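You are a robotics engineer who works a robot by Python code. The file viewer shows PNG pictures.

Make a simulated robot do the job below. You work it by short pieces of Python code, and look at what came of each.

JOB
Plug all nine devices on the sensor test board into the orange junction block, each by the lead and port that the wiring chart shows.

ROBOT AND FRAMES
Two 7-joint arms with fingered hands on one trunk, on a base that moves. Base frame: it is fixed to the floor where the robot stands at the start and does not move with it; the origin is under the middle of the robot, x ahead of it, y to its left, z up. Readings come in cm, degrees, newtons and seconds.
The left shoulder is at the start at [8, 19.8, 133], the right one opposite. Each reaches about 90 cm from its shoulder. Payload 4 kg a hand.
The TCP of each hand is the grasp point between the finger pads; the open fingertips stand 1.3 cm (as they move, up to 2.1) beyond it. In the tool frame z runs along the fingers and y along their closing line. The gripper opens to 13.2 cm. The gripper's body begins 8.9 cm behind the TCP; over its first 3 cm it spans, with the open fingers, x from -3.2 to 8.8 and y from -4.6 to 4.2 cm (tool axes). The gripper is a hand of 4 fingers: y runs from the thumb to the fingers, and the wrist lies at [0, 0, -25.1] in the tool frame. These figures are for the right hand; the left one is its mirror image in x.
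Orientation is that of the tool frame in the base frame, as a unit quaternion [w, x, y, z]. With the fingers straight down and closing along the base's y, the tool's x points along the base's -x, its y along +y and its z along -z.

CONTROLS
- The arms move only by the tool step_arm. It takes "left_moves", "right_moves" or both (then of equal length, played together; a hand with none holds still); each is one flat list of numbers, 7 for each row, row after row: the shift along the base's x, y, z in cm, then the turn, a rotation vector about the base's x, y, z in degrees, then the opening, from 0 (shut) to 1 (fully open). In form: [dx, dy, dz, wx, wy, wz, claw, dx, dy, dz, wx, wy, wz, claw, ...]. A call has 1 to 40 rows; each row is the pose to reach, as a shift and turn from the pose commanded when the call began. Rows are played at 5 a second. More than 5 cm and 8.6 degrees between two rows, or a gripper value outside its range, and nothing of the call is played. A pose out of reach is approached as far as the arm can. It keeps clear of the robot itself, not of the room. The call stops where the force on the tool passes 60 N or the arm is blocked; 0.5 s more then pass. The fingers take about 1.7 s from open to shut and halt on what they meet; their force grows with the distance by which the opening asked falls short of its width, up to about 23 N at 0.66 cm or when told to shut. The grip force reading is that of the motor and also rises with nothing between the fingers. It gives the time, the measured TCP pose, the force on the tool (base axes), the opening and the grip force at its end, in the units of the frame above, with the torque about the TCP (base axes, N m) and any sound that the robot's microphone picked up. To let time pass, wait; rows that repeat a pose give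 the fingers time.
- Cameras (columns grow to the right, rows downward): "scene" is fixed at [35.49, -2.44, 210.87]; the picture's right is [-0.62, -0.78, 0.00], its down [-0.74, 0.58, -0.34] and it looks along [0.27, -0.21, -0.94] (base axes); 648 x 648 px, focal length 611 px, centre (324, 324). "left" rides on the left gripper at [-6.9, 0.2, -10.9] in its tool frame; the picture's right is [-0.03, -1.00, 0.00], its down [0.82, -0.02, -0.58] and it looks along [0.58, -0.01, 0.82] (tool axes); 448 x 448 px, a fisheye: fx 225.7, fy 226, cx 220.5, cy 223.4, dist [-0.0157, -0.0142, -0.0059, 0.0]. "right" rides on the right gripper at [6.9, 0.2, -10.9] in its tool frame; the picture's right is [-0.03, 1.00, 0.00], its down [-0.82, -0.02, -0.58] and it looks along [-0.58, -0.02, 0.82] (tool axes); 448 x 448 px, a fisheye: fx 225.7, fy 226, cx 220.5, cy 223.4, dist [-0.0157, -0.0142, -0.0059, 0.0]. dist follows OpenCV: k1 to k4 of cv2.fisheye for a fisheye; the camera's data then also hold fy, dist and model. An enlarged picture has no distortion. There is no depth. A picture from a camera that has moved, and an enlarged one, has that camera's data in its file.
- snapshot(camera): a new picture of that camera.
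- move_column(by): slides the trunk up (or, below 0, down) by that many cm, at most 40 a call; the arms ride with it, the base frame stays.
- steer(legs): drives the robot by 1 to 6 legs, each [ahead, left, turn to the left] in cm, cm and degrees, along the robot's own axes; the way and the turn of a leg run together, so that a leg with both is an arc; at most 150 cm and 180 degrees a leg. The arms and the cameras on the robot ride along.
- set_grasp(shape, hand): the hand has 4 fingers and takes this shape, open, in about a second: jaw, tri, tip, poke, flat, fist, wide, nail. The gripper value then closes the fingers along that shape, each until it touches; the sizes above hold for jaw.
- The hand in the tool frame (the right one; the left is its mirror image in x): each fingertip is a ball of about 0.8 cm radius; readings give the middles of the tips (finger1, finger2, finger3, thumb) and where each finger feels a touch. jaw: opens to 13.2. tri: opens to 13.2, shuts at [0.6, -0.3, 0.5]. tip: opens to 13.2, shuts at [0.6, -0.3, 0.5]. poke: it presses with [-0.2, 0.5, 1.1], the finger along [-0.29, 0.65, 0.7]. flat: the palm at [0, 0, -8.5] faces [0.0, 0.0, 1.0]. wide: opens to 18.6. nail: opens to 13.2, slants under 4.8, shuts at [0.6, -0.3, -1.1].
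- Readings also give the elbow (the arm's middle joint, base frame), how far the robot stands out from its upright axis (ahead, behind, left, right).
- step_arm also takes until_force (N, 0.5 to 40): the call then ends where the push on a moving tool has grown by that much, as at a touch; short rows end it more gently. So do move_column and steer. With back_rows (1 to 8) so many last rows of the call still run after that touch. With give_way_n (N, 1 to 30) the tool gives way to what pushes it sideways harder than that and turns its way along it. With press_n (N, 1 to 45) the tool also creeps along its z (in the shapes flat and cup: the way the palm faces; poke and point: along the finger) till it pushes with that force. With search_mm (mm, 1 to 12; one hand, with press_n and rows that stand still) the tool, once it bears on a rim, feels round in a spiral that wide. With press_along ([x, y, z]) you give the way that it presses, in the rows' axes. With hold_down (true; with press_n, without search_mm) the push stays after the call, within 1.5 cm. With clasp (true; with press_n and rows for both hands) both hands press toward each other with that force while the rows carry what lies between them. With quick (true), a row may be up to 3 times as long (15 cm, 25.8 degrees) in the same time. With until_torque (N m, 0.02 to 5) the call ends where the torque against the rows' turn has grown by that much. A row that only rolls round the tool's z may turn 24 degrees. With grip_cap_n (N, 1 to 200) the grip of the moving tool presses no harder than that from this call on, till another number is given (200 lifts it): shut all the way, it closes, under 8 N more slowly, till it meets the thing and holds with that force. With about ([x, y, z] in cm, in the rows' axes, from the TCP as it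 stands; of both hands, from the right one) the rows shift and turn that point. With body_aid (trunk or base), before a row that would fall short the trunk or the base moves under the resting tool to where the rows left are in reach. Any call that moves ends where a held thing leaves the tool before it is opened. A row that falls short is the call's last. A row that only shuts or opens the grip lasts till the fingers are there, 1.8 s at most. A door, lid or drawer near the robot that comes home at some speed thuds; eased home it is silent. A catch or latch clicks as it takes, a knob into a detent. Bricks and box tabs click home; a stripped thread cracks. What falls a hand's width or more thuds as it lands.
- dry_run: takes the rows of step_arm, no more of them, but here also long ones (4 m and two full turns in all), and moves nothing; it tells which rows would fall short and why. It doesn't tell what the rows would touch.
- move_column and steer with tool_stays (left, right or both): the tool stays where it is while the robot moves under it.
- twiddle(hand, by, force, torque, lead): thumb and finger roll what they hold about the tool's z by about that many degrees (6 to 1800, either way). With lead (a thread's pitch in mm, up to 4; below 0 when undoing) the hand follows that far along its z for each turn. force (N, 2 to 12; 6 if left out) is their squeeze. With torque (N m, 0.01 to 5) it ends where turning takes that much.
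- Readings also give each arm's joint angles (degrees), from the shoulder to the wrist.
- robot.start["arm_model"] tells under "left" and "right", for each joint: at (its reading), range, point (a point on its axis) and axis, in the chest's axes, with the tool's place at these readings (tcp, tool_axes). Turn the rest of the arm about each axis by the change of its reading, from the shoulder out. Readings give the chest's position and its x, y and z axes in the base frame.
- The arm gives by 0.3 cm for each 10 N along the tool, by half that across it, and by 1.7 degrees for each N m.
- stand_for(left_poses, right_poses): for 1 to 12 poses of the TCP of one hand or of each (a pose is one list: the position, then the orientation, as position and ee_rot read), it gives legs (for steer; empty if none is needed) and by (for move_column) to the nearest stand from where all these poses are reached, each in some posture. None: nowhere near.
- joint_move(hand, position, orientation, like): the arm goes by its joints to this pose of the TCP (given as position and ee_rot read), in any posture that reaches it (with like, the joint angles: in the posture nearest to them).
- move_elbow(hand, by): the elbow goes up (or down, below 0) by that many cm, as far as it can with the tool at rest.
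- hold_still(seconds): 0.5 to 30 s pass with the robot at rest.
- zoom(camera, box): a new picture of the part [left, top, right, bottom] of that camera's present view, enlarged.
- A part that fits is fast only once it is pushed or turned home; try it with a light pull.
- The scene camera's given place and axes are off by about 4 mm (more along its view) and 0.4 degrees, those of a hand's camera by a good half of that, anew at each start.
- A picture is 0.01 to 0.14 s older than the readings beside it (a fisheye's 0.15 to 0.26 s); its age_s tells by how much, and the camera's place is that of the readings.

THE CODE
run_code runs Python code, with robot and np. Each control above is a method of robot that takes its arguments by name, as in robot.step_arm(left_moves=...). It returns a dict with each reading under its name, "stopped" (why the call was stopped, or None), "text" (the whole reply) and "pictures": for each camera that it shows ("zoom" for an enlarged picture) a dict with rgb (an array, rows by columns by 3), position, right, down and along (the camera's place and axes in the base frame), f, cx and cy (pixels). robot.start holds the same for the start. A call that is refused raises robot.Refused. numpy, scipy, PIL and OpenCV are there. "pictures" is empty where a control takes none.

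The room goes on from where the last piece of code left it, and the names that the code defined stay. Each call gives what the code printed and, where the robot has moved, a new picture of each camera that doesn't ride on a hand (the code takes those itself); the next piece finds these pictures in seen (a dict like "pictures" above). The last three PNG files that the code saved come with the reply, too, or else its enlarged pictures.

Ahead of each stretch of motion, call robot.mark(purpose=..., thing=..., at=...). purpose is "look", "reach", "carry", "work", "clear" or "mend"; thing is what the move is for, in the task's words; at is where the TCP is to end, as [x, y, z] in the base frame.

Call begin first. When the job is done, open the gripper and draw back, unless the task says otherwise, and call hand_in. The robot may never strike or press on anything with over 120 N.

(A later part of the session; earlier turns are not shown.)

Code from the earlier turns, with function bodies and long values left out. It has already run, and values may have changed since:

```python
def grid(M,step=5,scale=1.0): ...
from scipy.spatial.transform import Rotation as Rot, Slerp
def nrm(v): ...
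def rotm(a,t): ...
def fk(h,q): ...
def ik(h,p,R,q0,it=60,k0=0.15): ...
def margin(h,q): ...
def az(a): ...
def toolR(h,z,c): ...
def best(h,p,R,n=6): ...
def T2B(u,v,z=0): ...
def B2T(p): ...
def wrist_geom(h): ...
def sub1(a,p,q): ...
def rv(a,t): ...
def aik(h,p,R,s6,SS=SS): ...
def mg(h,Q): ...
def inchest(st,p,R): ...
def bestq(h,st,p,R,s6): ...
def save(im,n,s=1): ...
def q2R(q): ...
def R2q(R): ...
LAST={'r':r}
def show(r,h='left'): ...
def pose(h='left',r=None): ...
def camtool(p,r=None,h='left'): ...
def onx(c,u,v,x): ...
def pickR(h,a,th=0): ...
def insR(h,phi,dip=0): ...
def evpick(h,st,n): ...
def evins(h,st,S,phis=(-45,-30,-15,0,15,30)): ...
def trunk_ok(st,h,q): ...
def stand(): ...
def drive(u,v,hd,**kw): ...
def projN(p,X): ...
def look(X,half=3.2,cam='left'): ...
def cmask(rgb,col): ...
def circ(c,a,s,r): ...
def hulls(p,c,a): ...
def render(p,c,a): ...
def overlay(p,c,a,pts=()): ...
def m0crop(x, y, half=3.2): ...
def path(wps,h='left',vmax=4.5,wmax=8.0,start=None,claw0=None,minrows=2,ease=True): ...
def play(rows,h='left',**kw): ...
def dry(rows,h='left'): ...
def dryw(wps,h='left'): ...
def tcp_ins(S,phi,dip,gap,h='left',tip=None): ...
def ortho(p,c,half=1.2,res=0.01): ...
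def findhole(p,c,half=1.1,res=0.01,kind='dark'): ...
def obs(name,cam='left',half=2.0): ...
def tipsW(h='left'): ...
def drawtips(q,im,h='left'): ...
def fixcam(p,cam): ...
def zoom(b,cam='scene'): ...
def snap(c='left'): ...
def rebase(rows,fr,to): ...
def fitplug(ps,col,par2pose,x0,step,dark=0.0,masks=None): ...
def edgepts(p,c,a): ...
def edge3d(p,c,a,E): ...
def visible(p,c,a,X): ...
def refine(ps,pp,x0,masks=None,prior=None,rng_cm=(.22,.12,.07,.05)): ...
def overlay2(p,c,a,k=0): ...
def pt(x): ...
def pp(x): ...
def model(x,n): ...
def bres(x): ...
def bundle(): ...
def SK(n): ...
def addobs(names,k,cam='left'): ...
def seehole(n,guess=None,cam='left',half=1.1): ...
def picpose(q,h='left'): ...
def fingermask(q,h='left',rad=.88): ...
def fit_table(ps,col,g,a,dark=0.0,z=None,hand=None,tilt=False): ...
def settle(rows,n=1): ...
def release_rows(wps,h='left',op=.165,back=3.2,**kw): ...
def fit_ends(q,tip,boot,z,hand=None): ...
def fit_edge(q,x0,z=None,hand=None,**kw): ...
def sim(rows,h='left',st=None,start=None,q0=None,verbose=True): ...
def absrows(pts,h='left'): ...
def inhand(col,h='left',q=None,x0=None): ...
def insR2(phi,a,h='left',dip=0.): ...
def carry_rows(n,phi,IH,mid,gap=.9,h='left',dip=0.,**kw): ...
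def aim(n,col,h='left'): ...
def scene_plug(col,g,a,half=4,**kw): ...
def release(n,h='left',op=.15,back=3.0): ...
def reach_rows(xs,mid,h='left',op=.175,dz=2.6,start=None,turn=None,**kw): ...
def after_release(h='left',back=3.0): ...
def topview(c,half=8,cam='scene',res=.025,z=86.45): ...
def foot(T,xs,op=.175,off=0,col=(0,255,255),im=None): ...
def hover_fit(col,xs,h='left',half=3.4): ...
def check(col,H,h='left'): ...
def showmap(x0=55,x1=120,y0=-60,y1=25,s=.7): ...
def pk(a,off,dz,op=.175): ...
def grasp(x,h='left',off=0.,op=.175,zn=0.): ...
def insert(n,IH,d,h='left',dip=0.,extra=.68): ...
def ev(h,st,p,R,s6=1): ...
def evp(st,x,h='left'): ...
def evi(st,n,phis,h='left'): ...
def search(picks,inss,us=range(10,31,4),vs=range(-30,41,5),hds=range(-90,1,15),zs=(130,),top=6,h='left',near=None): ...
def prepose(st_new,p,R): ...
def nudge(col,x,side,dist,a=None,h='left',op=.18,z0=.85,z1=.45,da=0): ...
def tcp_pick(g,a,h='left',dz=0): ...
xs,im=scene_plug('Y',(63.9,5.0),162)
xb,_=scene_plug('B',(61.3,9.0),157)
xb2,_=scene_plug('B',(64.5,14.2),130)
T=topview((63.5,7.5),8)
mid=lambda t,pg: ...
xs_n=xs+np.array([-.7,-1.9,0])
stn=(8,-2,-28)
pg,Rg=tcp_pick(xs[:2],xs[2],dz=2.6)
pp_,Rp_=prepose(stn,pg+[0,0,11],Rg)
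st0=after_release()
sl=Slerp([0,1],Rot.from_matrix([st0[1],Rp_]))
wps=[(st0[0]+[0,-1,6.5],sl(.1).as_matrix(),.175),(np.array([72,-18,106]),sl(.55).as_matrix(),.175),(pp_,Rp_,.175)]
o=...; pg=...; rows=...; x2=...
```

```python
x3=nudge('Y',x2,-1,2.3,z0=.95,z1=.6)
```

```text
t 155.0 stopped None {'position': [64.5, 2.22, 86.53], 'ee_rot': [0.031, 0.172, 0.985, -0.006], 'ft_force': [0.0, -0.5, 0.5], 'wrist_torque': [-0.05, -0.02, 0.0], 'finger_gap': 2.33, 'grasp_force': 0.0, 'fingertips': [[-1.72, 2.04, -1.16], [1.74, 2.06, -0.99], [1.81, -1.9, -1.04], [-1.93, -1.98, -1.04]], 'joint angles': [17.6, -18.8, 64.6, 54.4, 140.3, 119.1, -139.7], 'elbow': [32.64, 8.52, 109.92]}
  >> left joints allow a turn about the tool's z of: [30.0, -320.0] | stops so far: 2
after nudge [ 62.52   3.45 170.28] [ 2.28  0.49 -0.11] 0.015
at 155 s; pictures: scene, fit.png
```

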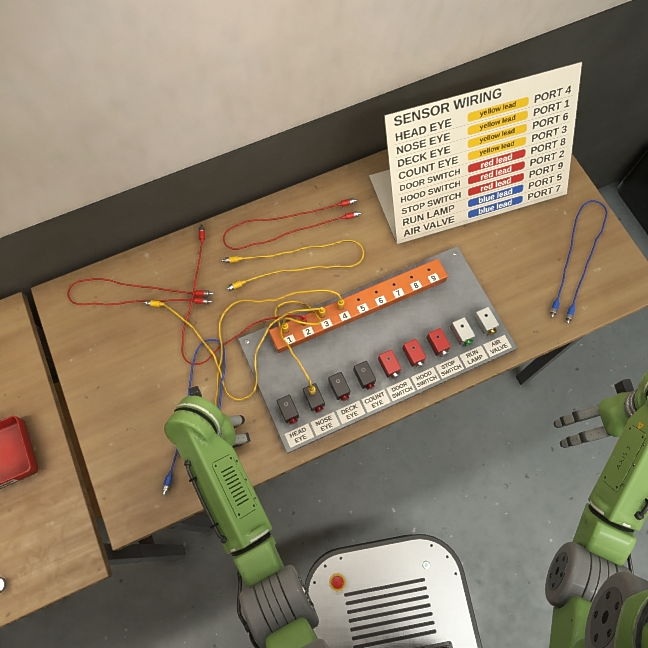

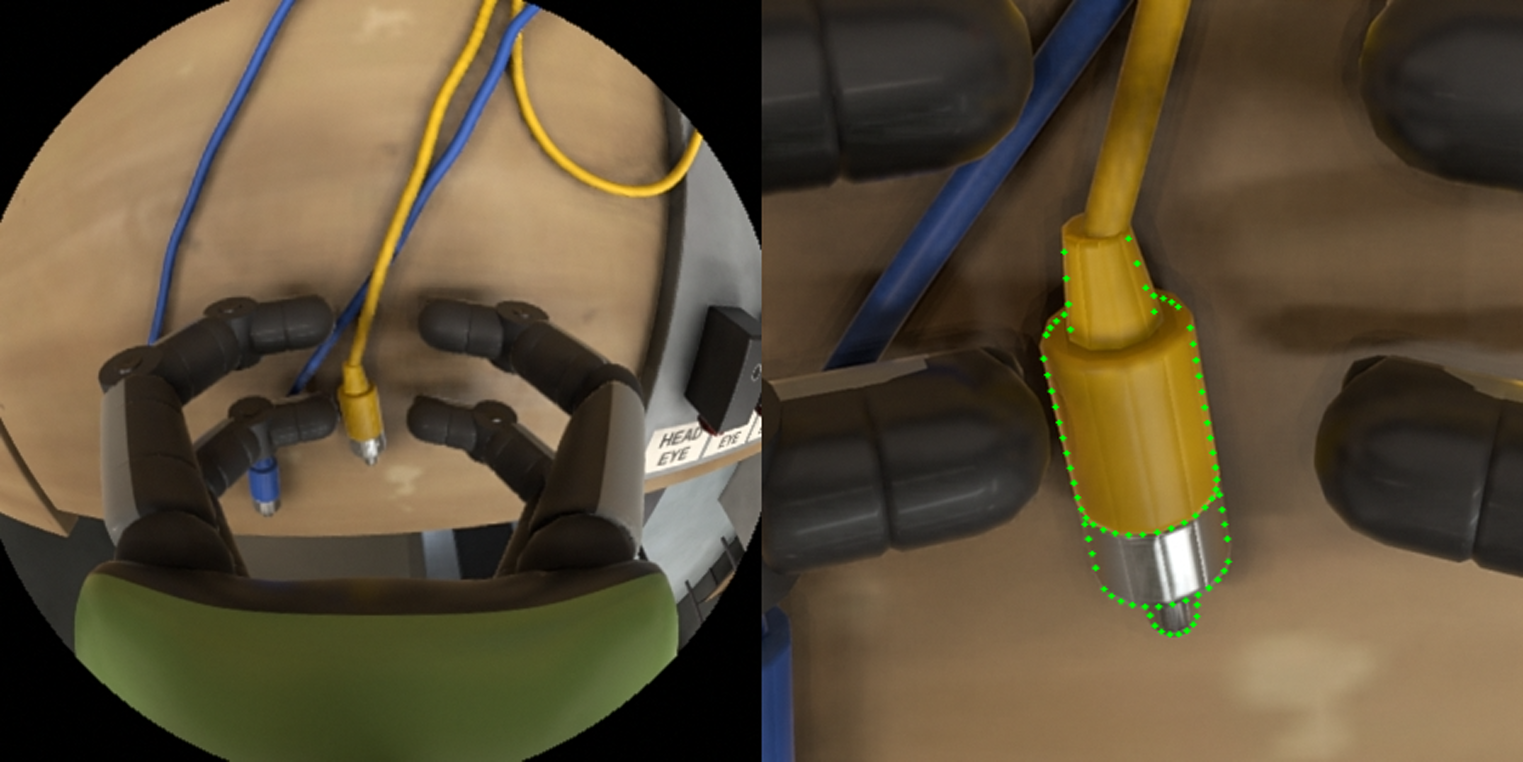

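```python
r=grasp([x3[0],x3[1],165],off=-.2)
IH=inhand('Y'); print(IH['x'].round(2),IH['zg'],IH['rms'])
save(np.hstack([snap()['rgb'],IH['im']]),'fit',1.4)
for phi in (-10,0,6):
    rows,p2=carry_rows('D1',phi,IH,lambda t,p2:[(t+[2,-1,8],.15),(p2+[4,4,4],.65)],dip=0); o=sim(rows); print(o[:,5].round())
```

```text
t 155.9 stopped None {'position': [64.42, 2.6, 86.02], 'ee_rot': [0.03, 0.131, 0.991, -0.004], 'ft_force': [0.5, 0.1, 0.4], 'wrist_torque': [-0.02, 0.03, 0.01], 'finger_gap': 2.33, 'grasp_force': 0.1, 'fingertips': [[-1.72, 2.04, -1.16], [1.71, 1.9, -1.09], [1.81, -1.9, -1.04], [-1.93, -1.98, -1.04]], 'joint angles': [18.0, -18.4, 63.2, 54.9, 140.4, 118.3, -135.0], 'elbow': [32.55, 8.65, 109.65]}
  >> left joints allow a turn about the tool's z of: [40.0, -320.0] | stops so far: 2
t 158.3 stopped None {'position': [64.41, 2.63, 86.02], 'ee_rot': [0.031, 0.131, 0.991, -0.004], 'ft_force': [0.1, 0.5, 2.1], 'mean force': [0.08, 0.46, 1.85], 'wrist_torque': [-0.01, -0.03, 0.02], 'finger_gap': 0.32, 'grasp_force': 5.0, 'fingertips': [[-1.82, 0.6, -1.0], [1.77, 1.34, -1.09], [1.83, -1.3, -1.1], [-1.8, -0.75, -1.03]], 'touch': [None, [1.85, 0.69, -1.04], [1.8, -0.73, -0.93], None], 'joint angles': [18.0, -18.5, 63.2, 55.0, 140.5, 118.1, -135.0], 'elbow': [32.55, 8.65, 109.65]}
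  >> left joints allow a turn about the tool's z of: [40.0, -320.0] | stops so far: 2
[ 2.04 -0.   -5.82 -0.64  0.26] 0.30308332754709977 0.007102990466960377
sim n 17 wrist radius min 20.8 dist 33.1 46.3 margin 7.8 step 43.4 J2min -29.0 J6 19.0 124.0 end [-13. -29.  12. 100.  65.  21.  15.]
[-18. -18. -18. -20. -23. -25. -26. -27. -26. -24. -25. -26. -27. -22.
 -28. -29. -29.]
sim n 17 wrist radius min 22.7 dist 33.4 46.3 margin 17.4 step 25.6 J2min -34.0 J6 40.0 124.0 end [-22. -29.  19.  93.  70.  43.  -1.]
[-18. -18. -18. -20. -23. -28. -29. -30. -29. -31. -33. -34. -32. -30.
 -28. -29. -29.]
sim n 17 wrist radius min 24.3 dist 33.6 46.3 margin 20.9 step 20.9 J2min -35.0 J6 51.0 124.0 end [-27. -28.  23.  88.  69.  56.  -7.]
[-18. -18. -18. -20. -23. -28. -29. -29. -32. -34. -35. -33. -31. -29.
 -28. -28. -28.]
at 158 s; pictures: scene, fit.png
```

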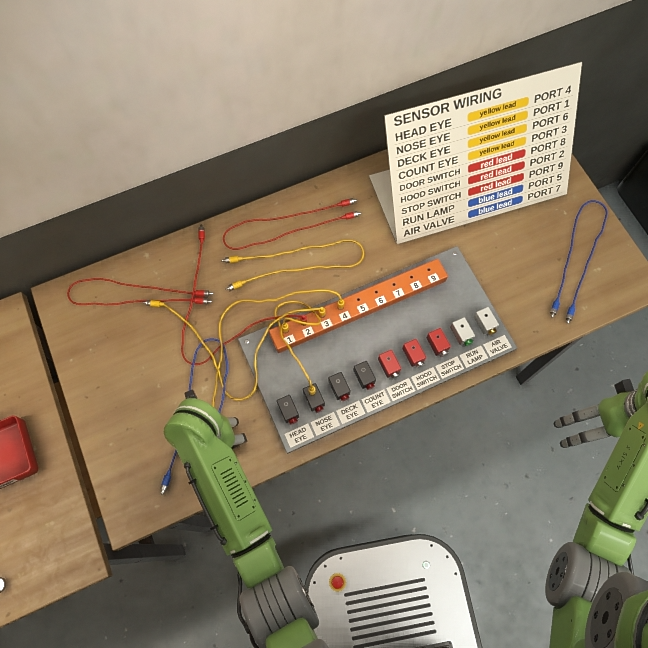

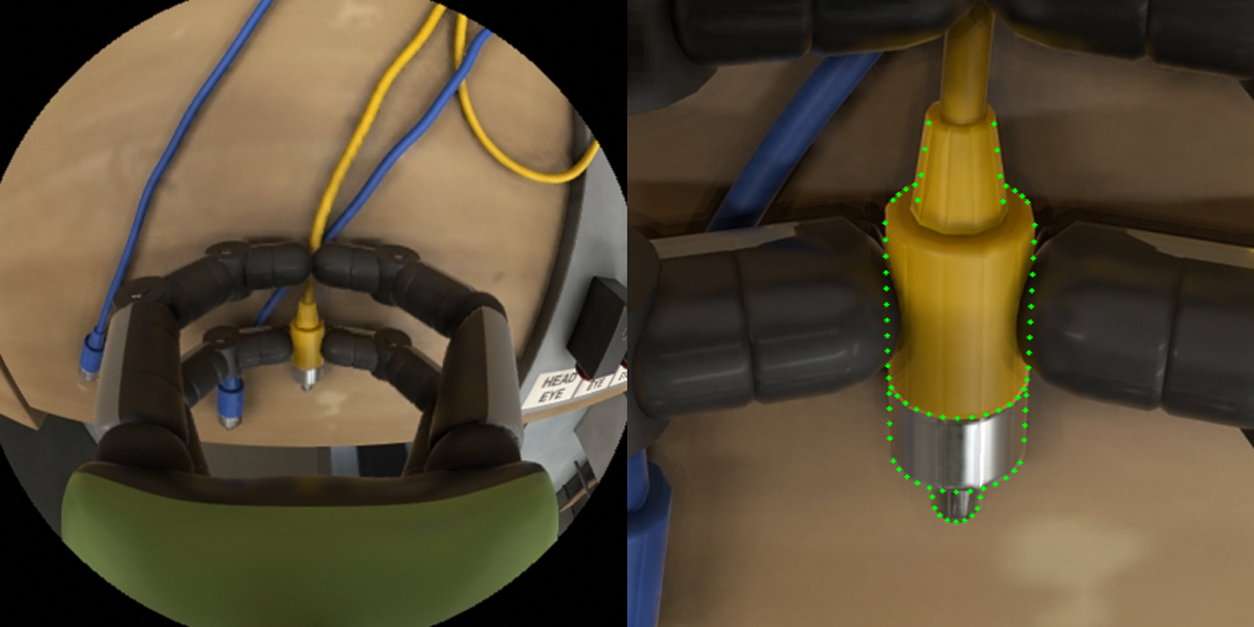

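```python
IH['a']=nrm([1,0,-.04]); IH['tip']=np.array([4.8,0,-.85])
rows,p2=carry_rows('D1',3,IH,lambda t,p2:[(t+[3,-2,7],.12),(p2+[6,2.5,3],.6)],dip=0,wmax=6.5); o=sim(rows); print(o[:,5].round()); rr=dry(rows)
robot.mark(purpose='carry',thing='yellow lead, plug for HEAD EYE',at=p2.tolist())
r=play(rows); IH,H,d=aim('D1','Y')
```

```text
sim n 19 wrist radius min 23.2 dist 36.2 46.3 margin 21.3 step 18.8 J2min -29.0 J6 46.0 124.0 end [-25. -23.   9.  99.  72.  50.  -6.]
[-18. -18. -18. -18. -18. -22. -23. -24. -25. -27. -27. -27. -29. -28.
 -29. -28. -26. -23. -23.]
dry 19 every row is in reach
left fingertips at the last pose, as now bent (base frame): [[61.0, -12.5, 97.6], [61.1, -11.7, 94.0], [60.6, -14.3, 94.0], [60.8, -13.8, 97.7]]
t 162.3 stopped None {'position': [61.85, -13.43, 95.83], 'ee_rot': [0.702, 0.067, 0.706, -0.069], 'ft_force': [-0.1, 0.0, -0.7], 'wrist_torque': [-0.02, 0.02, 0.0], 'finger_gap': 0.28, 'grasp_force': 5.0, 'fingertips': [[-1.82, 0.6, -1.0], [1.77, 1.34, -1.09], [1.8, -1.28, -1.17], [-1.97, -0.91, -0.99]], 'touch': [None, [1.78, 0.68, -1.14], [1.88, -0.67, -1.1], None], 'joint angles': [-26.0, -27.2, 16.8, 94.3, 70.7, 50.4, -4.4], 'elbow': [19.65, 15.78, 102.95]}
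  >> left joints allow a turn about the tool's z of: [180.0, -180.0] | stops so far: 2
inhand [ 2.05  0.02 -6.47 -0.39  0.3 ] zg 0.32 rms 0.006 tilt [-0.117  0.013 -0.993] hole-model [0.1  0.24 0.04] 0.59 d [ 0.39  0.3  -0.68]
at 162 s; pictures: scene, fit.png
```

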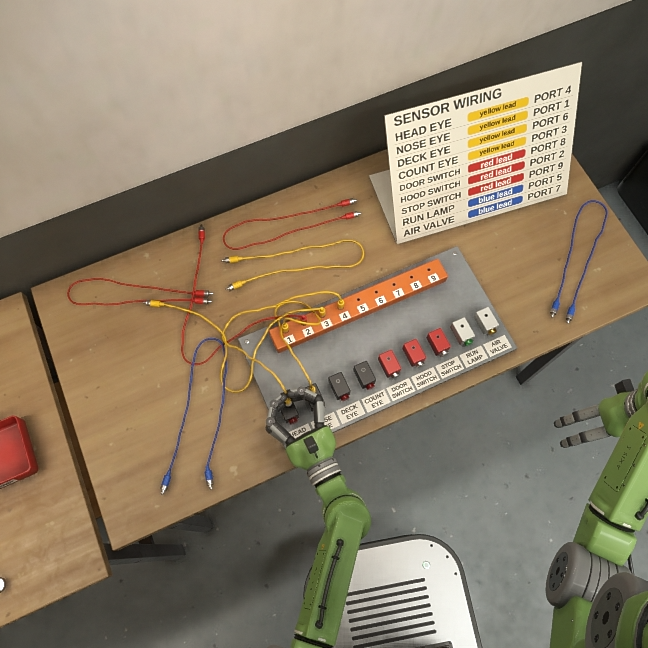

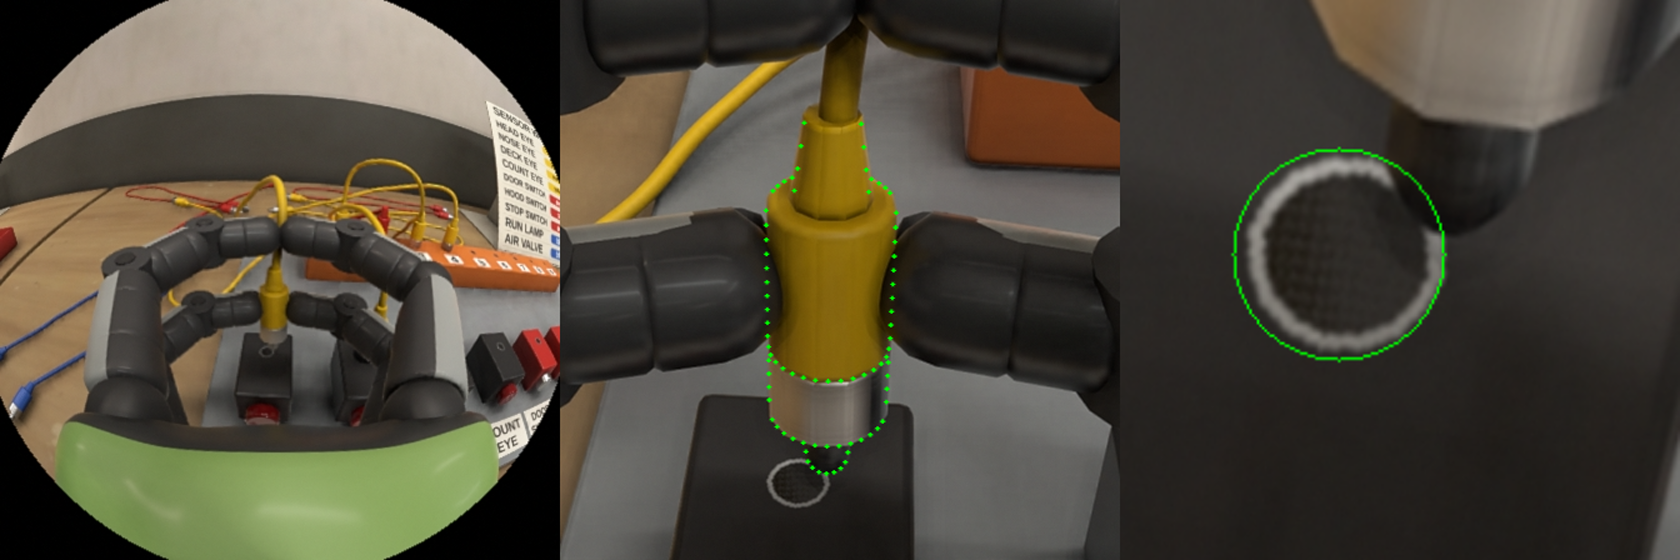

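```python
ok=insert('D1',IH,d,dip=-5); print(ok); check('Y',H); showmap(50,115,-50,25,.75)
```

```text
t 164.9 stopped stopped in row 9 (left hand): the force on the tool changed by as much as was asked; the commanded pose now lies on the row's line, as far along as the tool got {'position': [61.96, -12.86, 94.59], 'ee_rot': [0.734, 0.067, 0.672, -0.067], 'ft_force': [0.5, -1.3, 0.1], 'wrist_torque': [-0.02, 0.01, 0.0], 'finger_gap': 0.17, 'grasp_force': 9.7, 'fingertips': [[-1.89, 0.47, -0.95], [1.84, 1.16, -1.14], [1.82, -1.16, -1.23], [-1.93, -0.75, -1.01]], 'touch': [None, [1.84, 0.7, -1.1], [1.9, -0.7, -1.1], None], 'joint angles': [-25.1, -23.3, 11.7, 89.6, 56.1, 52.8, 8.2], 'elbow': [19.84, 15.21, 102.31]}
  >> left joints allow a turn about the tool's z of: [190.0, -160.0] | stops so far: 2 | stopped in row 9 (left hand): the force on the tool changed by as much as was asked; the commanded pose now lies on the row's line, as far along as the tool got
depth 0.65
t 166.7 stopped None {'position': [61.83, -13.04, 93.94], 'ee_rot': [0.736, 0.067, 0.671, -0.068], 'ft_force': [0.1, 1.0, 9.4], 'wrist_torque': [0.04, 0.07, 0.01], 'finger_gap': 0.06, 'grasp_force': 21.6, 'fingertips': [[-1.89, 0.47, -0.95], [1.9, 1.13, -1.24], [1.81, -1.02, -1.23], [-1.71, -0.73, -1.1]], 'touch': [None, [1.76, 0.72, -1.01], [1.81, -0.6, -1.12], None], 'joint angles': [-25.2, -22.4, 10.9, 88.1, 54.6, 53.5, 9.9], 'elbow': [20.25, 14.64, 102.02]}
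  >> left joints allow a turn about the tool's z of: [190.0, -160.0] | heard: snap | stops so far: 2
depth 1.3
True
after [ 2.24  0.02 -6.28 -0.5   0.62] tip-hole [ 0.37 -0.18 -1.28] [-0.016  0.001 -1.   ]
at 167 s; pictures: scene, fit.png, map.png
```

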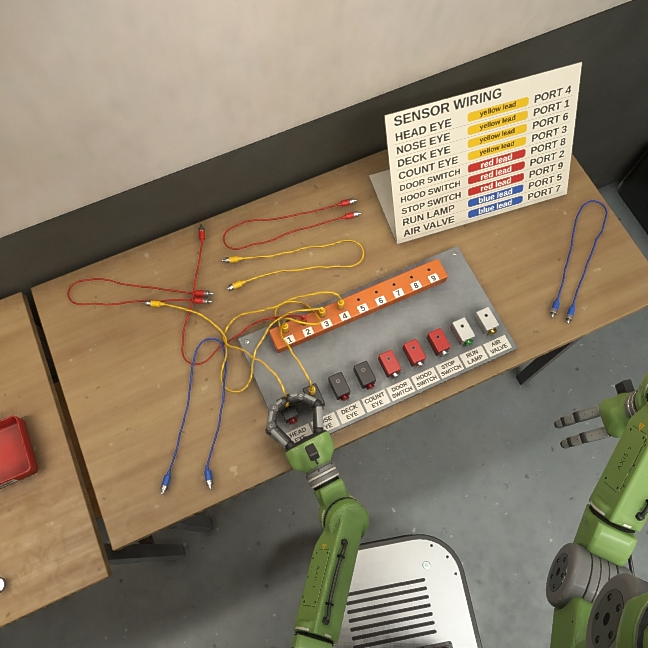

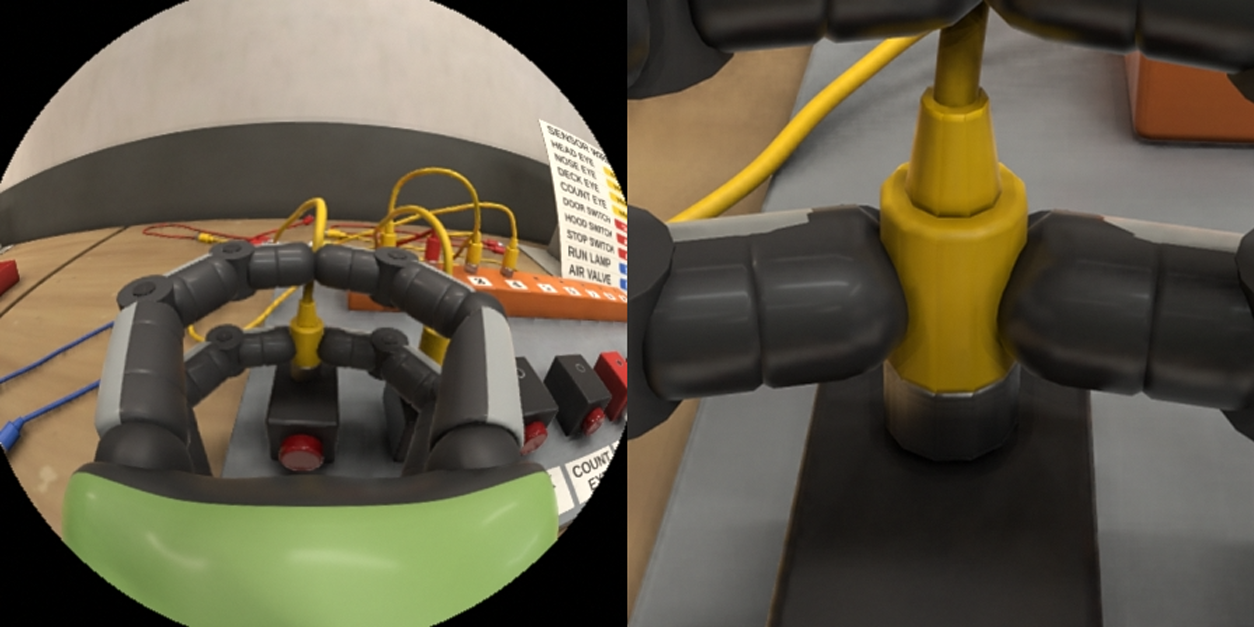

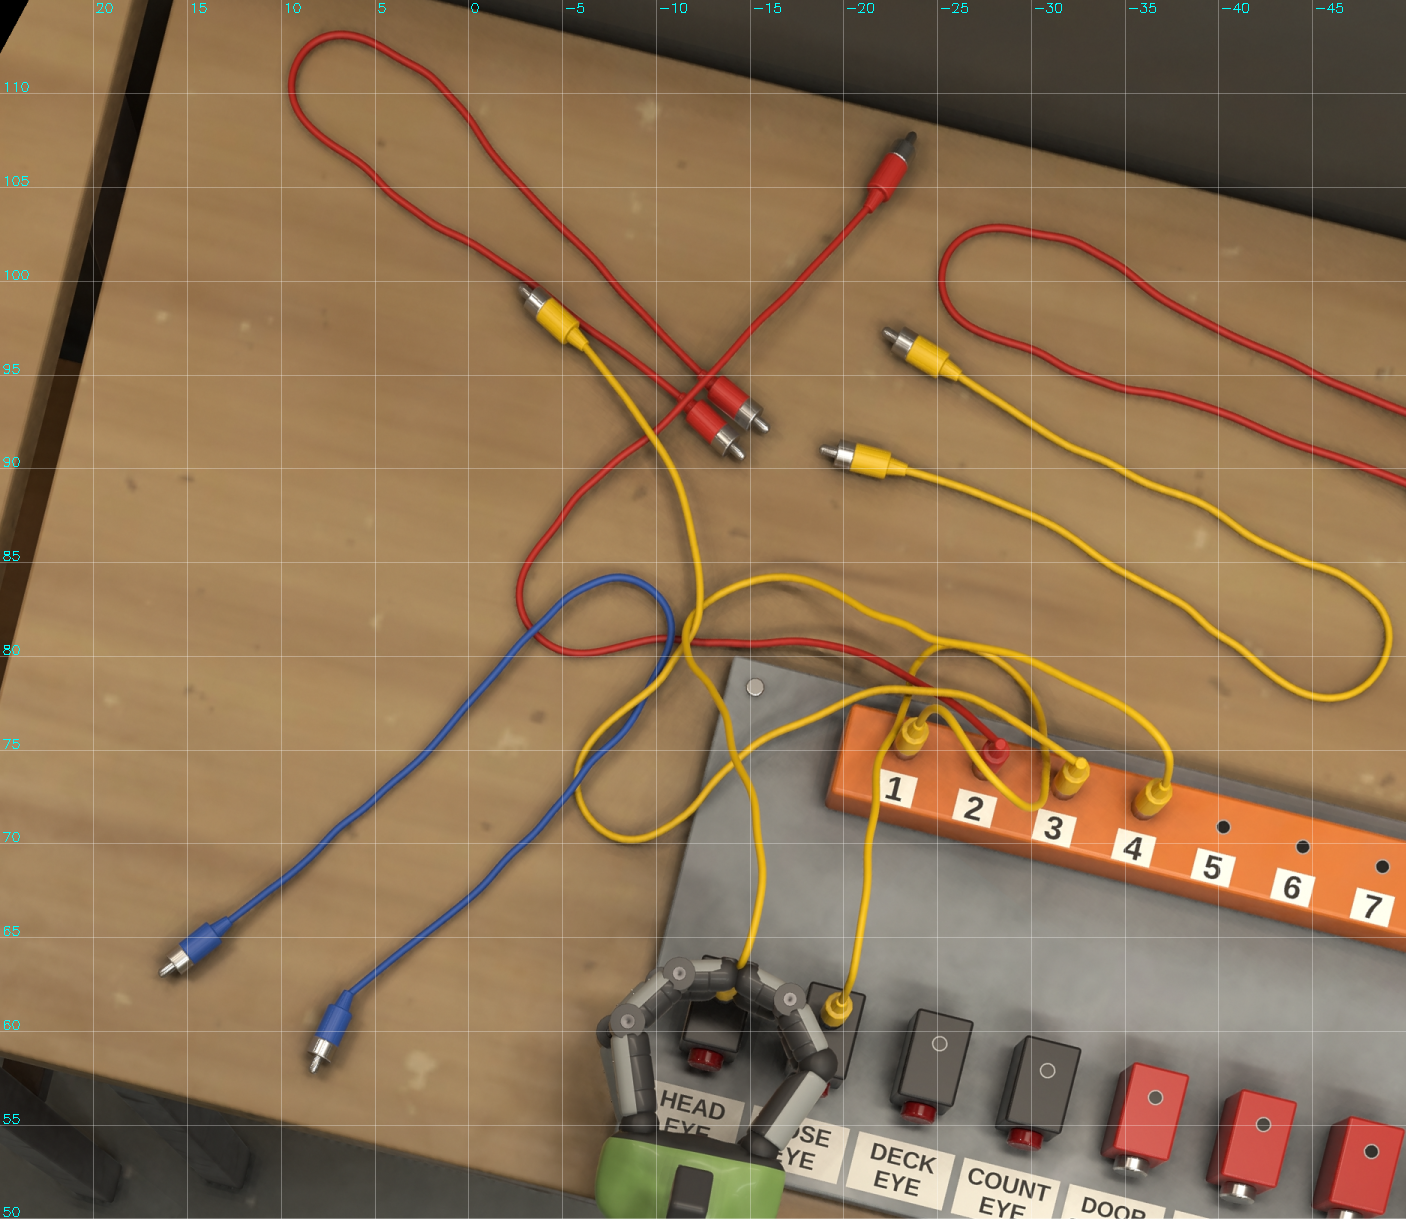

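```python
showmap(35,120,-85,25,.8); save(snap('left')['rgb'],'l',1.5); save(snap('scene')['rgb'],'s',1.5)
```

```text
at 167 s; pictures: l.png, s.png
```

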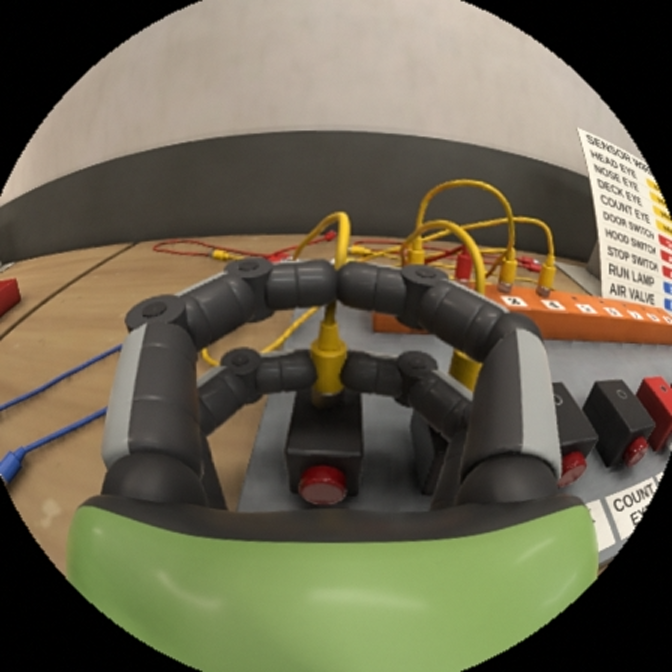

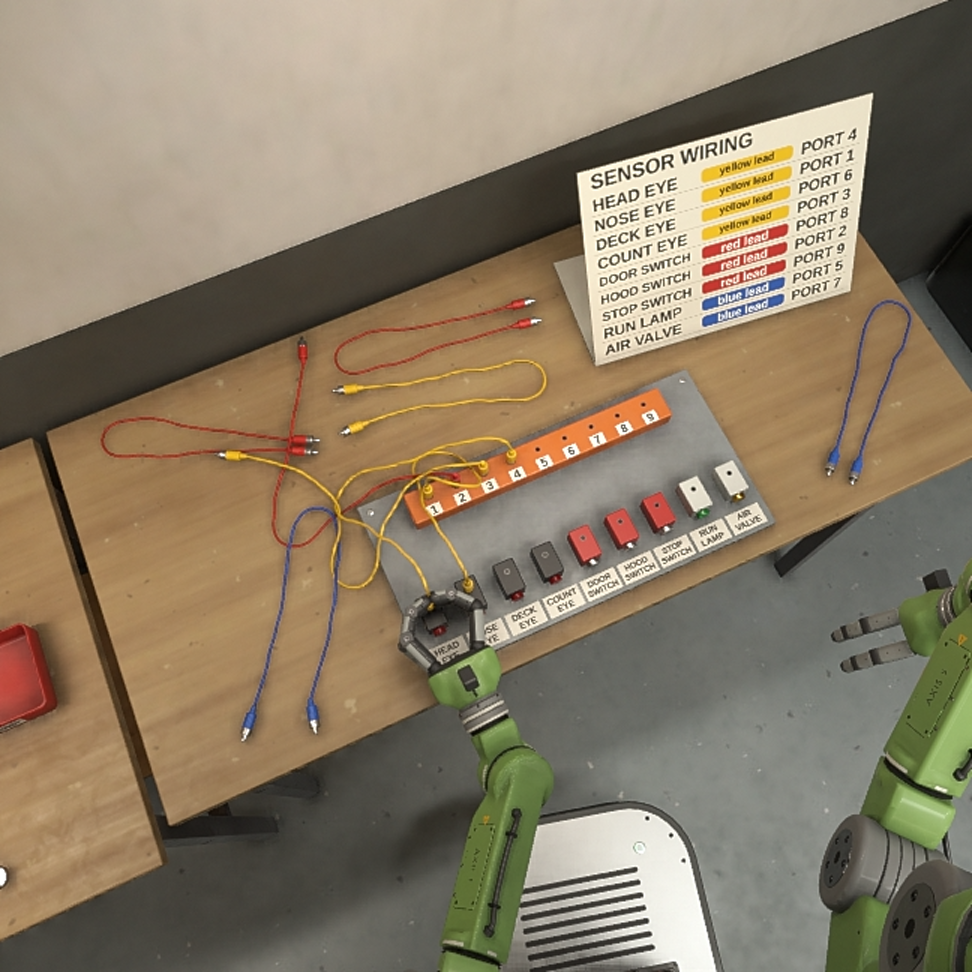

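```python
showmap(55,112,-45,20,.7)
z=zoom('scene',[130,250,360,480]) if True else None
```

```text
Traceback (most recent call last):
  File "code87", line 2, in <module>
    z=zoom('scene',[130,250,360,480]) if True else None
      ~~~~^^^^^^^^^^^^^^^^^^^^^^^^^^^
  File "code24", line 7, in zoom
    def zoom(b,cam='scene'): return fixcam(_zoom0(b,cam),cam)
                                           ~~~~~~^^^^^^^
  File "code2", line 2, in zoom
    return robot.zoom(camera=cam,box=list(b))['pictures']['zoom']
           ~~~~~~~~~~^^^^^^^^^^^^^^^^^^^^^^^^
Refused: no such camera
at 167 s; pictures: map.png
```

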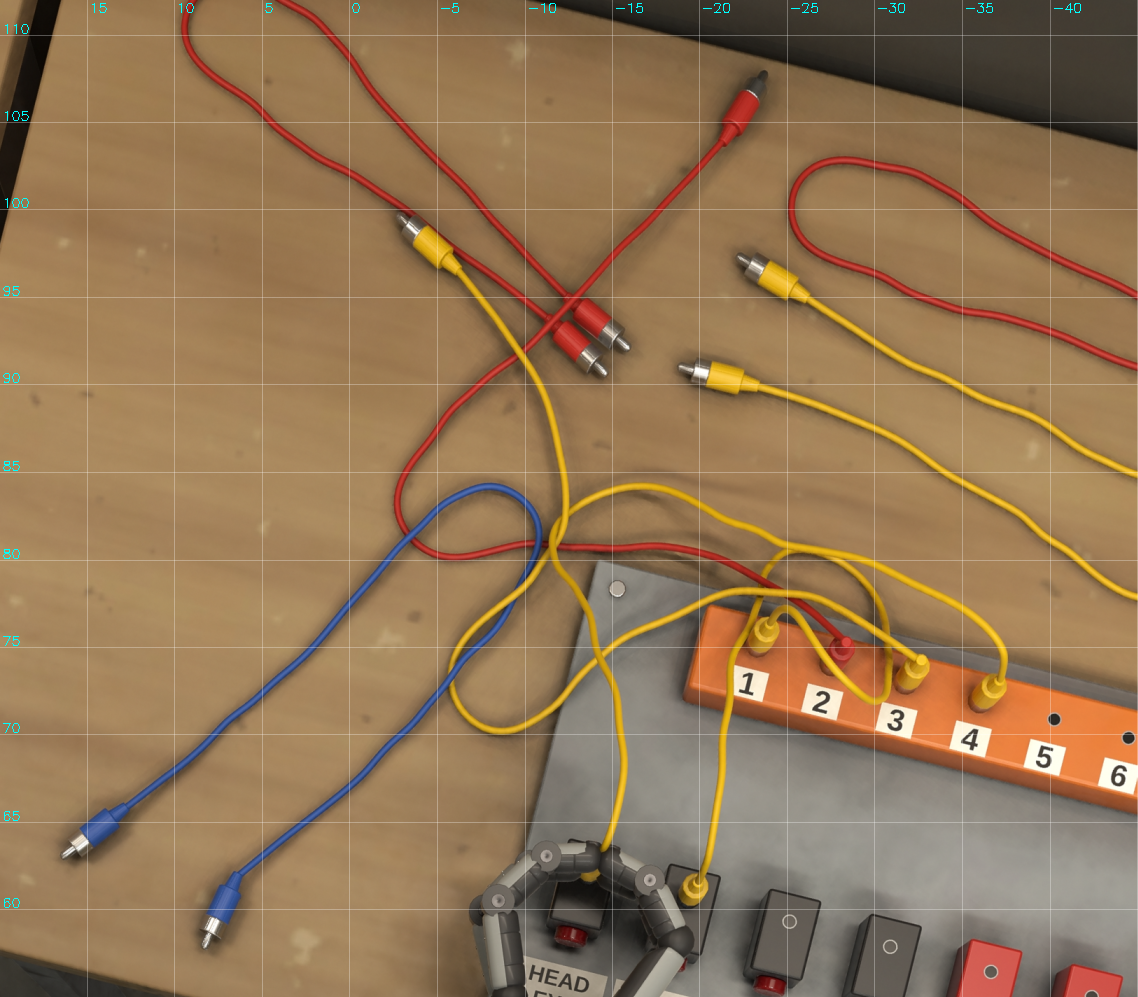

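```python
q=look([78,-10,86.5],8,'scene'); save(q['rgb'],'z',1.5)
```

```text
at 167 s; pictures: z.png
```

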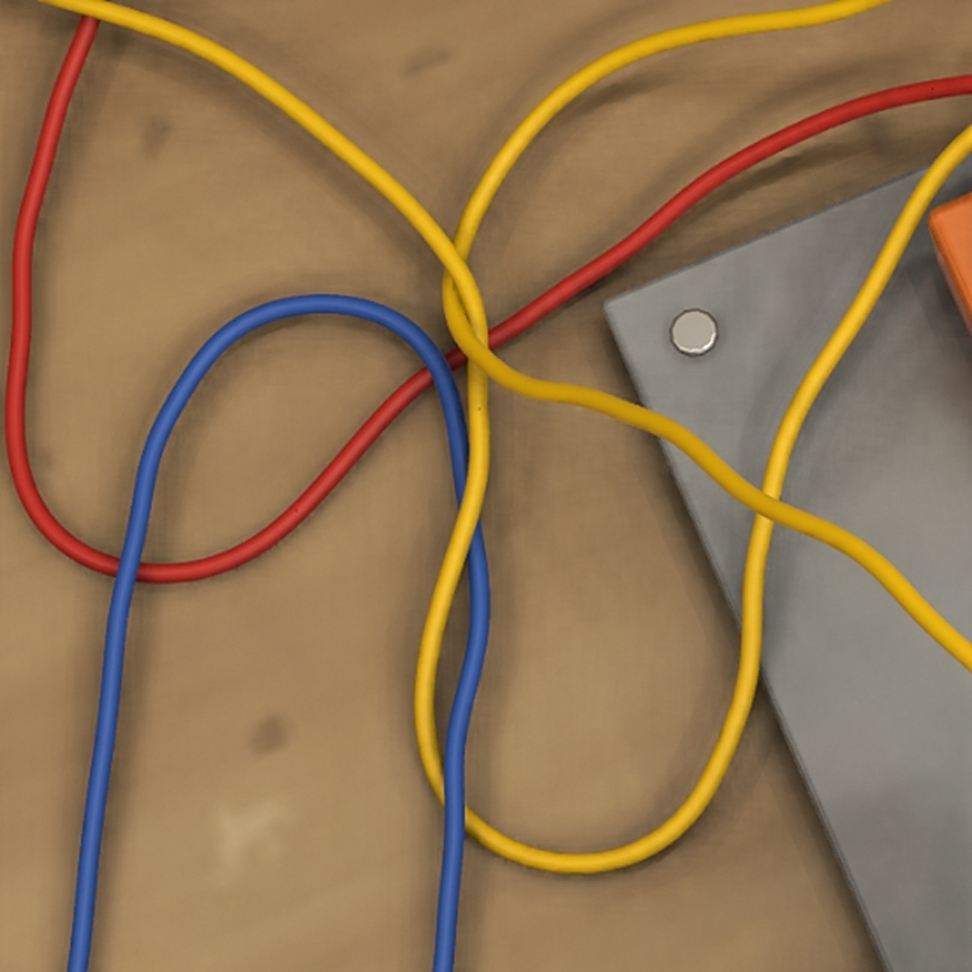

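```python
PITCH=1.0
xs,im=scene_plug('B',[60.6,7.2],158); print(xs); save(im,'fit',1.5)
print(stand(),pose()[0], LAST['r']['left_joint angles'])
st0=after_release()
for mid in [lambda t,pg:[(t+[-.5,3,4],.05),(pg+[-1,-8,8],.55),(pg+[0,-1,3],.95)],
            lambda t,pg:[(t+[0,4,4],.1),(pg+[0,-7,7],.6),(pg+[0,-1,2.5],.95)]]:
    rows,pg=reach_rows(xs,mid,start=st0,claw0=.15); o=sim(rows,start=st0); print(o[:,[0,2,4,5,6,7,8,9,10]].round())
```

```text
[ 60.04671086   7.51201264 155.26350908]
(np.float64(7.9589253313088095), np.float64(-1.665775366203666), -28.2, 134.8) [ 61.83 -13.04  93.94] [-25.2, -22.4, 10.9, 88.1, 54.6, 53.5, 9.9]
sim n 16 wrist radius min 16.2 dist 29.7 44.7 margin 11.7 step 23.9 J2min -45.0 J6 42.0 135.0 end [  23.  -25.   73.   54.  136.  126. -154.]
[[  20.   35.  -29.  -31.   16.   96.   62.   56.    1.]
 [  18.   27.  -25.  -39.   19.  106.   76.   49.  -10.]
 [  16.   24.  -20.  -42.   20.  113.   95.   43.  -27.]
 [  16.   21.  -14.  -45.   23.  117.  117.   42.  -49.]
 [  17.   24.   -7.  -42.   21.  123.  137.   48.  -72.]
 [  18.   16.   -1.  -43.   28.  121.  148.   57.  -90.]
 [  20.   12.    5.  -38.   27.  123.  152.   72. -105.]
 [  22.   12.    9.  -35.   30.  121.  152.   86. -116.]
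 [  24.   15.   13.  -28.   29.  120.  149.  102. -127.]
 [  27.   20.   16.  -26.   35.  113.  144.  114. -137.]
 [  30.   25.   19.  -23.   39.  106.  139.  126. -146.]
 [  33.   18.   21.  -22.   47.   94.  134.  133. -154.]
 [  36.   14.   22.  -23.   58.   78.  131.  135. -158.]
 [  38.   14.   23.  -22.   63.   67.  132.  133. -158.]
 [  38.   17.   23.  -24.   68.   58.  135.  128. -155.]
 [  38.   18.   23.  -25.   73.   54.  136.  126. -154.]]
sim n 15 wrist radius min 16.4 dist 30.5 44.1 margin 9.5 step 24.5 J2min -44.0 J6 41.0 134.0 end [  23.  -25.   73.   54.  136.  126. -154.]
[[  20.   36.  -28.  -29.   10.  101.   65.   54.   -2.]
 [  17.   29.  -22.  -37.   15.  112.   86.   45.  -19.]
 [  16.   25.  -16.  -41.   18.  117.  108.   41.  -39.]
 [  17.   22.   -8.  -44.   23.  119.  131.   42.  -64.]
 [  18.   17.   -1.  -41.   23.  122.  147.   52.  -86.]
 [  20.   10.    5.  -41.   30.  120.  154.   65. -101.]
 [  22.    9.    9.  -37.   33.  117.  155.   79. -113.]
 [  24.   12.   13.  -31.   32.  117.  152.   95. -124.]
 [  27.   17.   16.  -26.   33.  114.  147.  109. -134.]
 [  29.   23.   18.  -24.   40.  105.  141.  121. -143.]
 [  32.   20.   20.  -21.   44.   96.  135.  131. -152.]
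 [  35.   16.   22.  -23.   57.   80.  132.  134. -156.]
 [  37.   15.   23.  -23.   63.   67.  132.  132. -157.]
 [  38.   17.   23.  -24.   68.   58.  135.  128. -155.]
 [  38.   18.   23.  -25.   73.   54.  136.  126. -154.]]
at 167 s; pictures: fit.png
```

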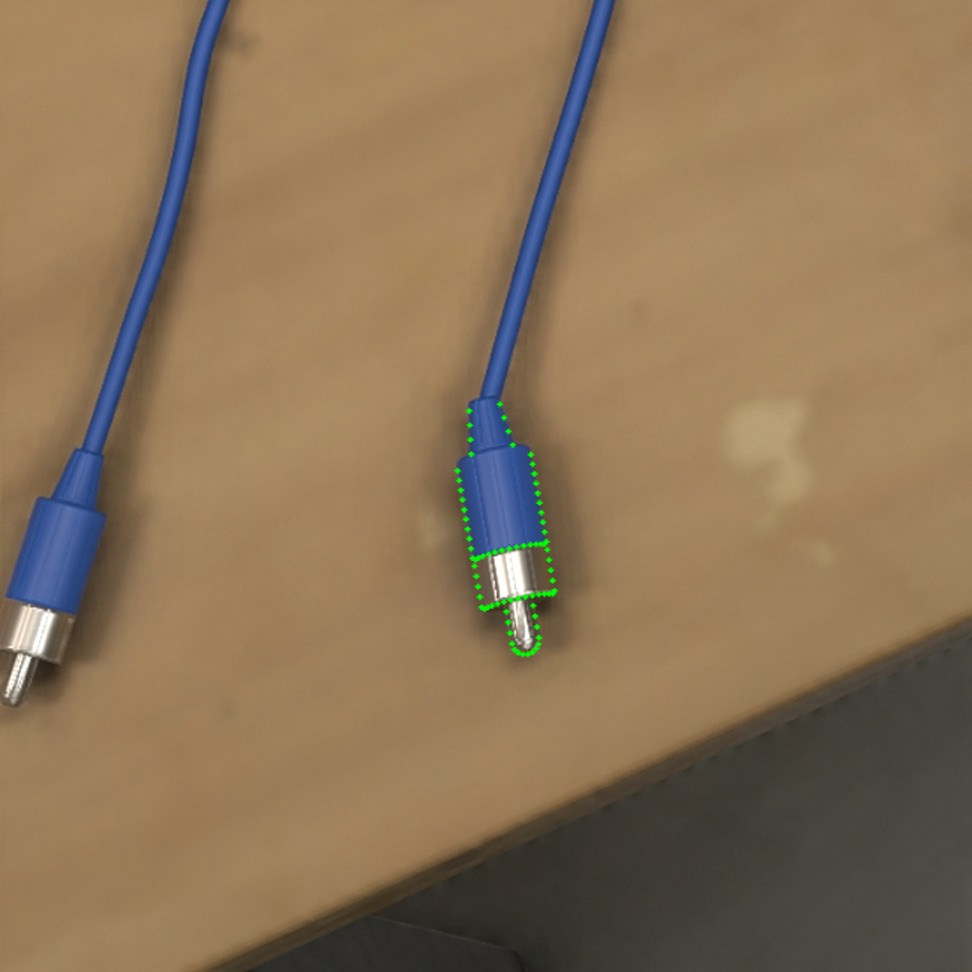

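```python
for mid in [lambda t,pg:[(t+[1,3,4.5],.15),(pg+[7,-9,11],.5),(pg+[2,-1.5,4],.92)],
            lambda t,pg:[(t+[.5,2,3.5],.2),(pg+[5,-11,10],.55),(pg+[1.5,-2,4],.95)],
            lambda t,pg:[(t+[1.5,3,5],.2),(pg+[9,-9,11],.5),(pg+[3,-1.5,4],.9)]]:
    rows,pg=reach_rows(xs,mid,start=st0,claw0=.15); o=sim(rows,start=st0); print(o[:,[0,2,4,5,6,7,8,9,10]].round()[:9])
print(st0[0],pg)
```

```text
sim n 15 wrist radius min 19.0 dist 33.2 44.1 margin 7.7 step 27.6 J2min -41.0 J6 43.0 132.0 end [  23.  -25.   73.   54.  136.  126. -154.]
[[  20.   34.  -29.  -32.   17.   97.   66.   54.   -3.]
 [  19.   27.  -24.  -39.   23.  107.   89.   47.  -23.]
 [  19.   25.  -16.  -41.   26.  112.  113.   43.  -46.]
 [  21.   25.   -6.  -41.   33.  111.  138.   46.  -73.]
 [  24.   12.    3.  -38.   40.  108.  152.   57.  -96.]
 [  27.    8.   10.  -32.   42.  105.  156.   73. -110.]
 [  29.    9.   14.  -27.   45.  102.  155.   88. -121.]
 [  31.   13.   16.  -23.   45.  101.  151.  102. -130.]
 [  32.   19.   18.  -18.   44.   99.  145.  115. -139.]]
sim n 15 wrist radius min 19.5 dist 33.0 44.8 margin 13.8 step 22.4 J2min -42.0 J6 49.0 134.0 end [  23.  -25.   73.   54.  136.  126. -154.]
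[[  21.   36.  -30.  -28.   10.   99.   66.   55.   -3.]
 [  20.   30.  -27.  -36.   21.  105.   86.   50.  -21.]
 [  20.   25.  -23.  -41.   28.  109.  105.   49.  -41.]
 [  20.   24.  -15.  -42.   32.  111.  126.   52.  -63.]
 [  23.   22.   -6.  -40.   39.  109.  142.   60.  -85.]
 [  26.   15.    2.  -35.   42.  106.  149.   73. -103.]
 [  28.   14.    7.  -30.   46.  102.  150.   88. -115.]
 [  30.   17.   11.  -26.   49.   99.  147.  102. -125.]
 [  32.   21.   14.  -22.   49.   96.  143.  115. -136.]]
sim n 15 wrist radius min 19.4 dist 33.4 44.4 margin 7.2 step 26.0 J2min -43.0 J6 46.0 131.0 end [  23.  -25.   73.   54.  136.  126. -154.]
[[  20.   35.  -29.  -31.   16.   97.   66.   55.   -3.]
 [  20.   29.  -25.  -37.   22.  106.   88.   49.  -23.]
 [  19.   23.  -19.  -43.   31.  109.  109.   46.  -44.]
 [  21.   24.   -9.  -42.   35.  110.  134.   48.  -70.]
 [  24.   13.    2.  -38.   41.  106.  151.   57.  -94.]
 [  28.    7.   10.  -29.   42.  102.  157.   72. -110.]
 [  31.    9.   14.  -23.   43.  100.  155.   87. -121.]
 [  32.   13.   17.  -18.   42.   99.  151.  101. -130.]
 [  34.   18.   19.  -14.   39.   99.  146.  114. -139.]]
[ 58.89727936 -12.47095749  94.66551821] [61.88069871  6.66705692 88.43158491]
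at 167 s; pictures: none, as the robot has not moved
```

```python
search([xs],[('P5',[5,10,15])],us=range(-2,16,2),vs=range(-22,11,4),hds=range(-60,1,8),zs=(135,),top=14)
print(evp(stand(),xs),[evi(stand(),'P5',[p]) for p in (-10,0,5,10,15)])
print(LAST['r']['text'])
```

```text
(np.float64(15.4), (12, -10, -60, 135), [15], [(20, 15)])
(np.float64(14.7), (14, -10, -60, 135), [15], [(15, 15)])
(np.float64(13.9), (14, -14, -52, 135), [18], [(14, 15)])
(np.float64(13.7), (0, -14, -36, 135), [14], [(15, 5)])
(np.float64(13.5), (4, -18, -20, 135), [13], [(14, 5)])
(np.float64(13.3), (8, -18, -12, 135), [13], [(15, 5)])
(np.float64(13.1), (-2, -6, -52, 135), [13], [(13, 5)])
(np.float64(13.1), (14, -14, -44, 135), [13], [(20, 15)])
(np.float64(12.4), (0, -18, -28, 135), [13], [(12, 5)])
(np.float64(12.4), (6, -18, -20, 135), [12], [(19, 5)])
(np.float64(12.1), (8, -22, -4, 135), [12], [(13, 5)])
(np.float64(12.0), (6, -14, -20, 135), [14], [(12, 5)])
(np.float64(11.9), (2, -10, -36, 135), [12], [(13, 5)])
(np.float64(11.9), (6, -10, -28, 135), [12], [(13, 5)])
14.51574532310839 [(np.float64(13.749402468383806), -10), (np.float64(4.8295003193024115), 0), (np.float64(-0.5512752827752365), 5), (-99, 10), (-99, 15)]
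t: 166.7
left_position: [61.83, -13.04, 93.94]
left_ee_rot: [0.736, 0.067, 0.671, -0.068]
left_ft_force: [0.1, 1.0, 9.4]
left_wrist_torque: [0.04, 0.07, 0.01]
left_finger_gap: 0.06
left_grasp_force: 21.6
left_shape: nail
left_fingertips: [[-1.89, 0.47, -0.95], [1.9, 1.13, -1.24], [1.81, -1.02, -1.23], [-1.71, -0.73, -1.1]]
left_touch: [-, [1.76, 0.72, -1.01], [1.81, -0.6, -1.12], -]
left_joint angles: [-25.2, -22.4, 10.9, 88.1, 54.6, 53.5, 9.9]
left_elbow: [20.25, 14.64, 102.02]
right_position: [20.41, -55.01, 98.74]
right_ee_rot: [0.0, 0.242, 0.97, 0.001]
right_ft_force: [0.1, 0.0, -0.4]
right_wrist_torque: [0.01, 0.03, 0.04]
right_finger_gap: 13.18
right_grasp_force: 0.1
right_shape: jaw
right_fingertips: [[1.79, 7.35, 0.52], [-1.8, 7.41, 0.4], [-1.77, -7.39, 0.51], [1.82, -7.39, 0.44]]
right_joint angles: [35.2, -36.5, 84.8, 69.2, 107.5, 162.1, -17.6]
right_elbow: [7.6, -29.52, 112.87]
left joints allow a turn about the tool's z of: [190.0, -160.0]
trunk travel left (down, up): [-75.9, 8.1]
robot x, y, heading: [7.33, -3.52, -28.2]
stands out: [53.4, 27.5, 29.7, 47.5]
chest position: [7.26, -3.77, 134.8]
chest axes: [[0.8835, -0.4684, -0.0001], [0.4684, 0.8835, 0.0007], [-0.0003, -0.0007, 1.0]]
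heard: snap
stops so far: 2
at 167 s; pictures: none, as the robot has not moved
```

```python
xY4b=np.array([90.3,-21.6,83]); xY4a=np.array([96,-24.4,61])
search([xY4b],[('P5',[10,15]),('P6',[10,15])],us=range(8,28,2),vs=range(-22,11,4),hds=range(-68,-19,8),zs=(135,),top=8)
for u in (2,0,-2):
  for v in (-1.7,-5):
    st=(u,v,-28.2,134.8); s0=(st0[0]+T2B(u,v)-T2B(*stand()[:2]),st0[1])
    print(st,evp(st,xs))
    rows,pg=reach_rows(xs,lambda t,pg:[(t+[2,4,4],.2),(pg+[1,-8,8],.6),(pg+[.3,-1,3],.95)],start=s0,claw0=.15); o=sim(rows,start=s0,st=st)
```

```text
(np.float64(20.7), (24, 2, -68, 135), [21], [(22, 15), (29, 15)])
(np.float64(20.3), (26, 2, -68, 135), [25], [(20, 15), (29, 15)])
(np.float64(19.1), (26, -2, -52, 135), [19], [(21, 15), (25, 15)])
(np.float64(18.8), (22, -2, -60, 135), [19], [(20, 15), (29, 15)])
(np.float64(18.8), (24, -2, -60, 135), [22], [(19, 15), (27, 15)])
(np.float64(18.5), (20, -2, -68, 135), [22], [(18, 15), (26, 15)])
(np.float64(18.0), (22, -6, -52, 135), [20], [(18, 15), (25, 15)])
(np.float64(17.8), (24, -6, -44, 135), [18], [(18, 15), (26, 15)])
(2, -1.7, -28.2, 134.8) 19.46003659113009
sim n 15 wrist radius min 19.1 dist 33.3 49.0 margin 11.6 step 25.5 J2min -42.0 J6 42.0 135.0 end [  22.   -7.   60.   49.  136.  126. -153.]
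(2, -5, -28.2, 134.8) 19.614109792499193
sim n 15 wrist radius min 19.1 dist 33.1 49.5 margin 7.1 step 26.9 J2min -42.0 J6 42.0 135.0 end [  26.   -7.   62.   44.  138.  123. -155.]
(0, -1.7, -28.2, 134.8) 22.883848241160734
sim n 15 wrist radius min 19.1 dist 33.8 50.8 margin 10.6 step 25.7 J2min -42.0 J6 42.0 132.0 end [  22.   -1.   54.   48.  136.  126. -152.]
(0, -5, -28.2, 134.8) 20.119605411187848
sim n 15 wrist radius min 19.1 dist 33.7 51.3 margin 6.9 step 27.2 J2min -42.0 J6 42.0 132.0 end [  26.   -0.   56.   44.  138.  123. -155.]
(-2, -1.7, -28.2, 134.8) 23.187703055621256
sim n 15 wrist radius min 19.1 dist 34.2 52.6 margin 9.9 step 26.0 J2min -42.0 J6 42.0 130.0 end [  21.    5.   51.   44.  138.  123. -151.]
(-2, -5, -28.2, 134.8) 21.33296212619632
sim n 15 wrist radius min 19.1 dist 34.0 53.1 margin 6.6 step 27.5 J2min -42.0 J6 42.0 130.0 end [  25.    6.   53.   40.  139.  121. -153.]
at 167 s; pictures: none, as the robot has not moved
```

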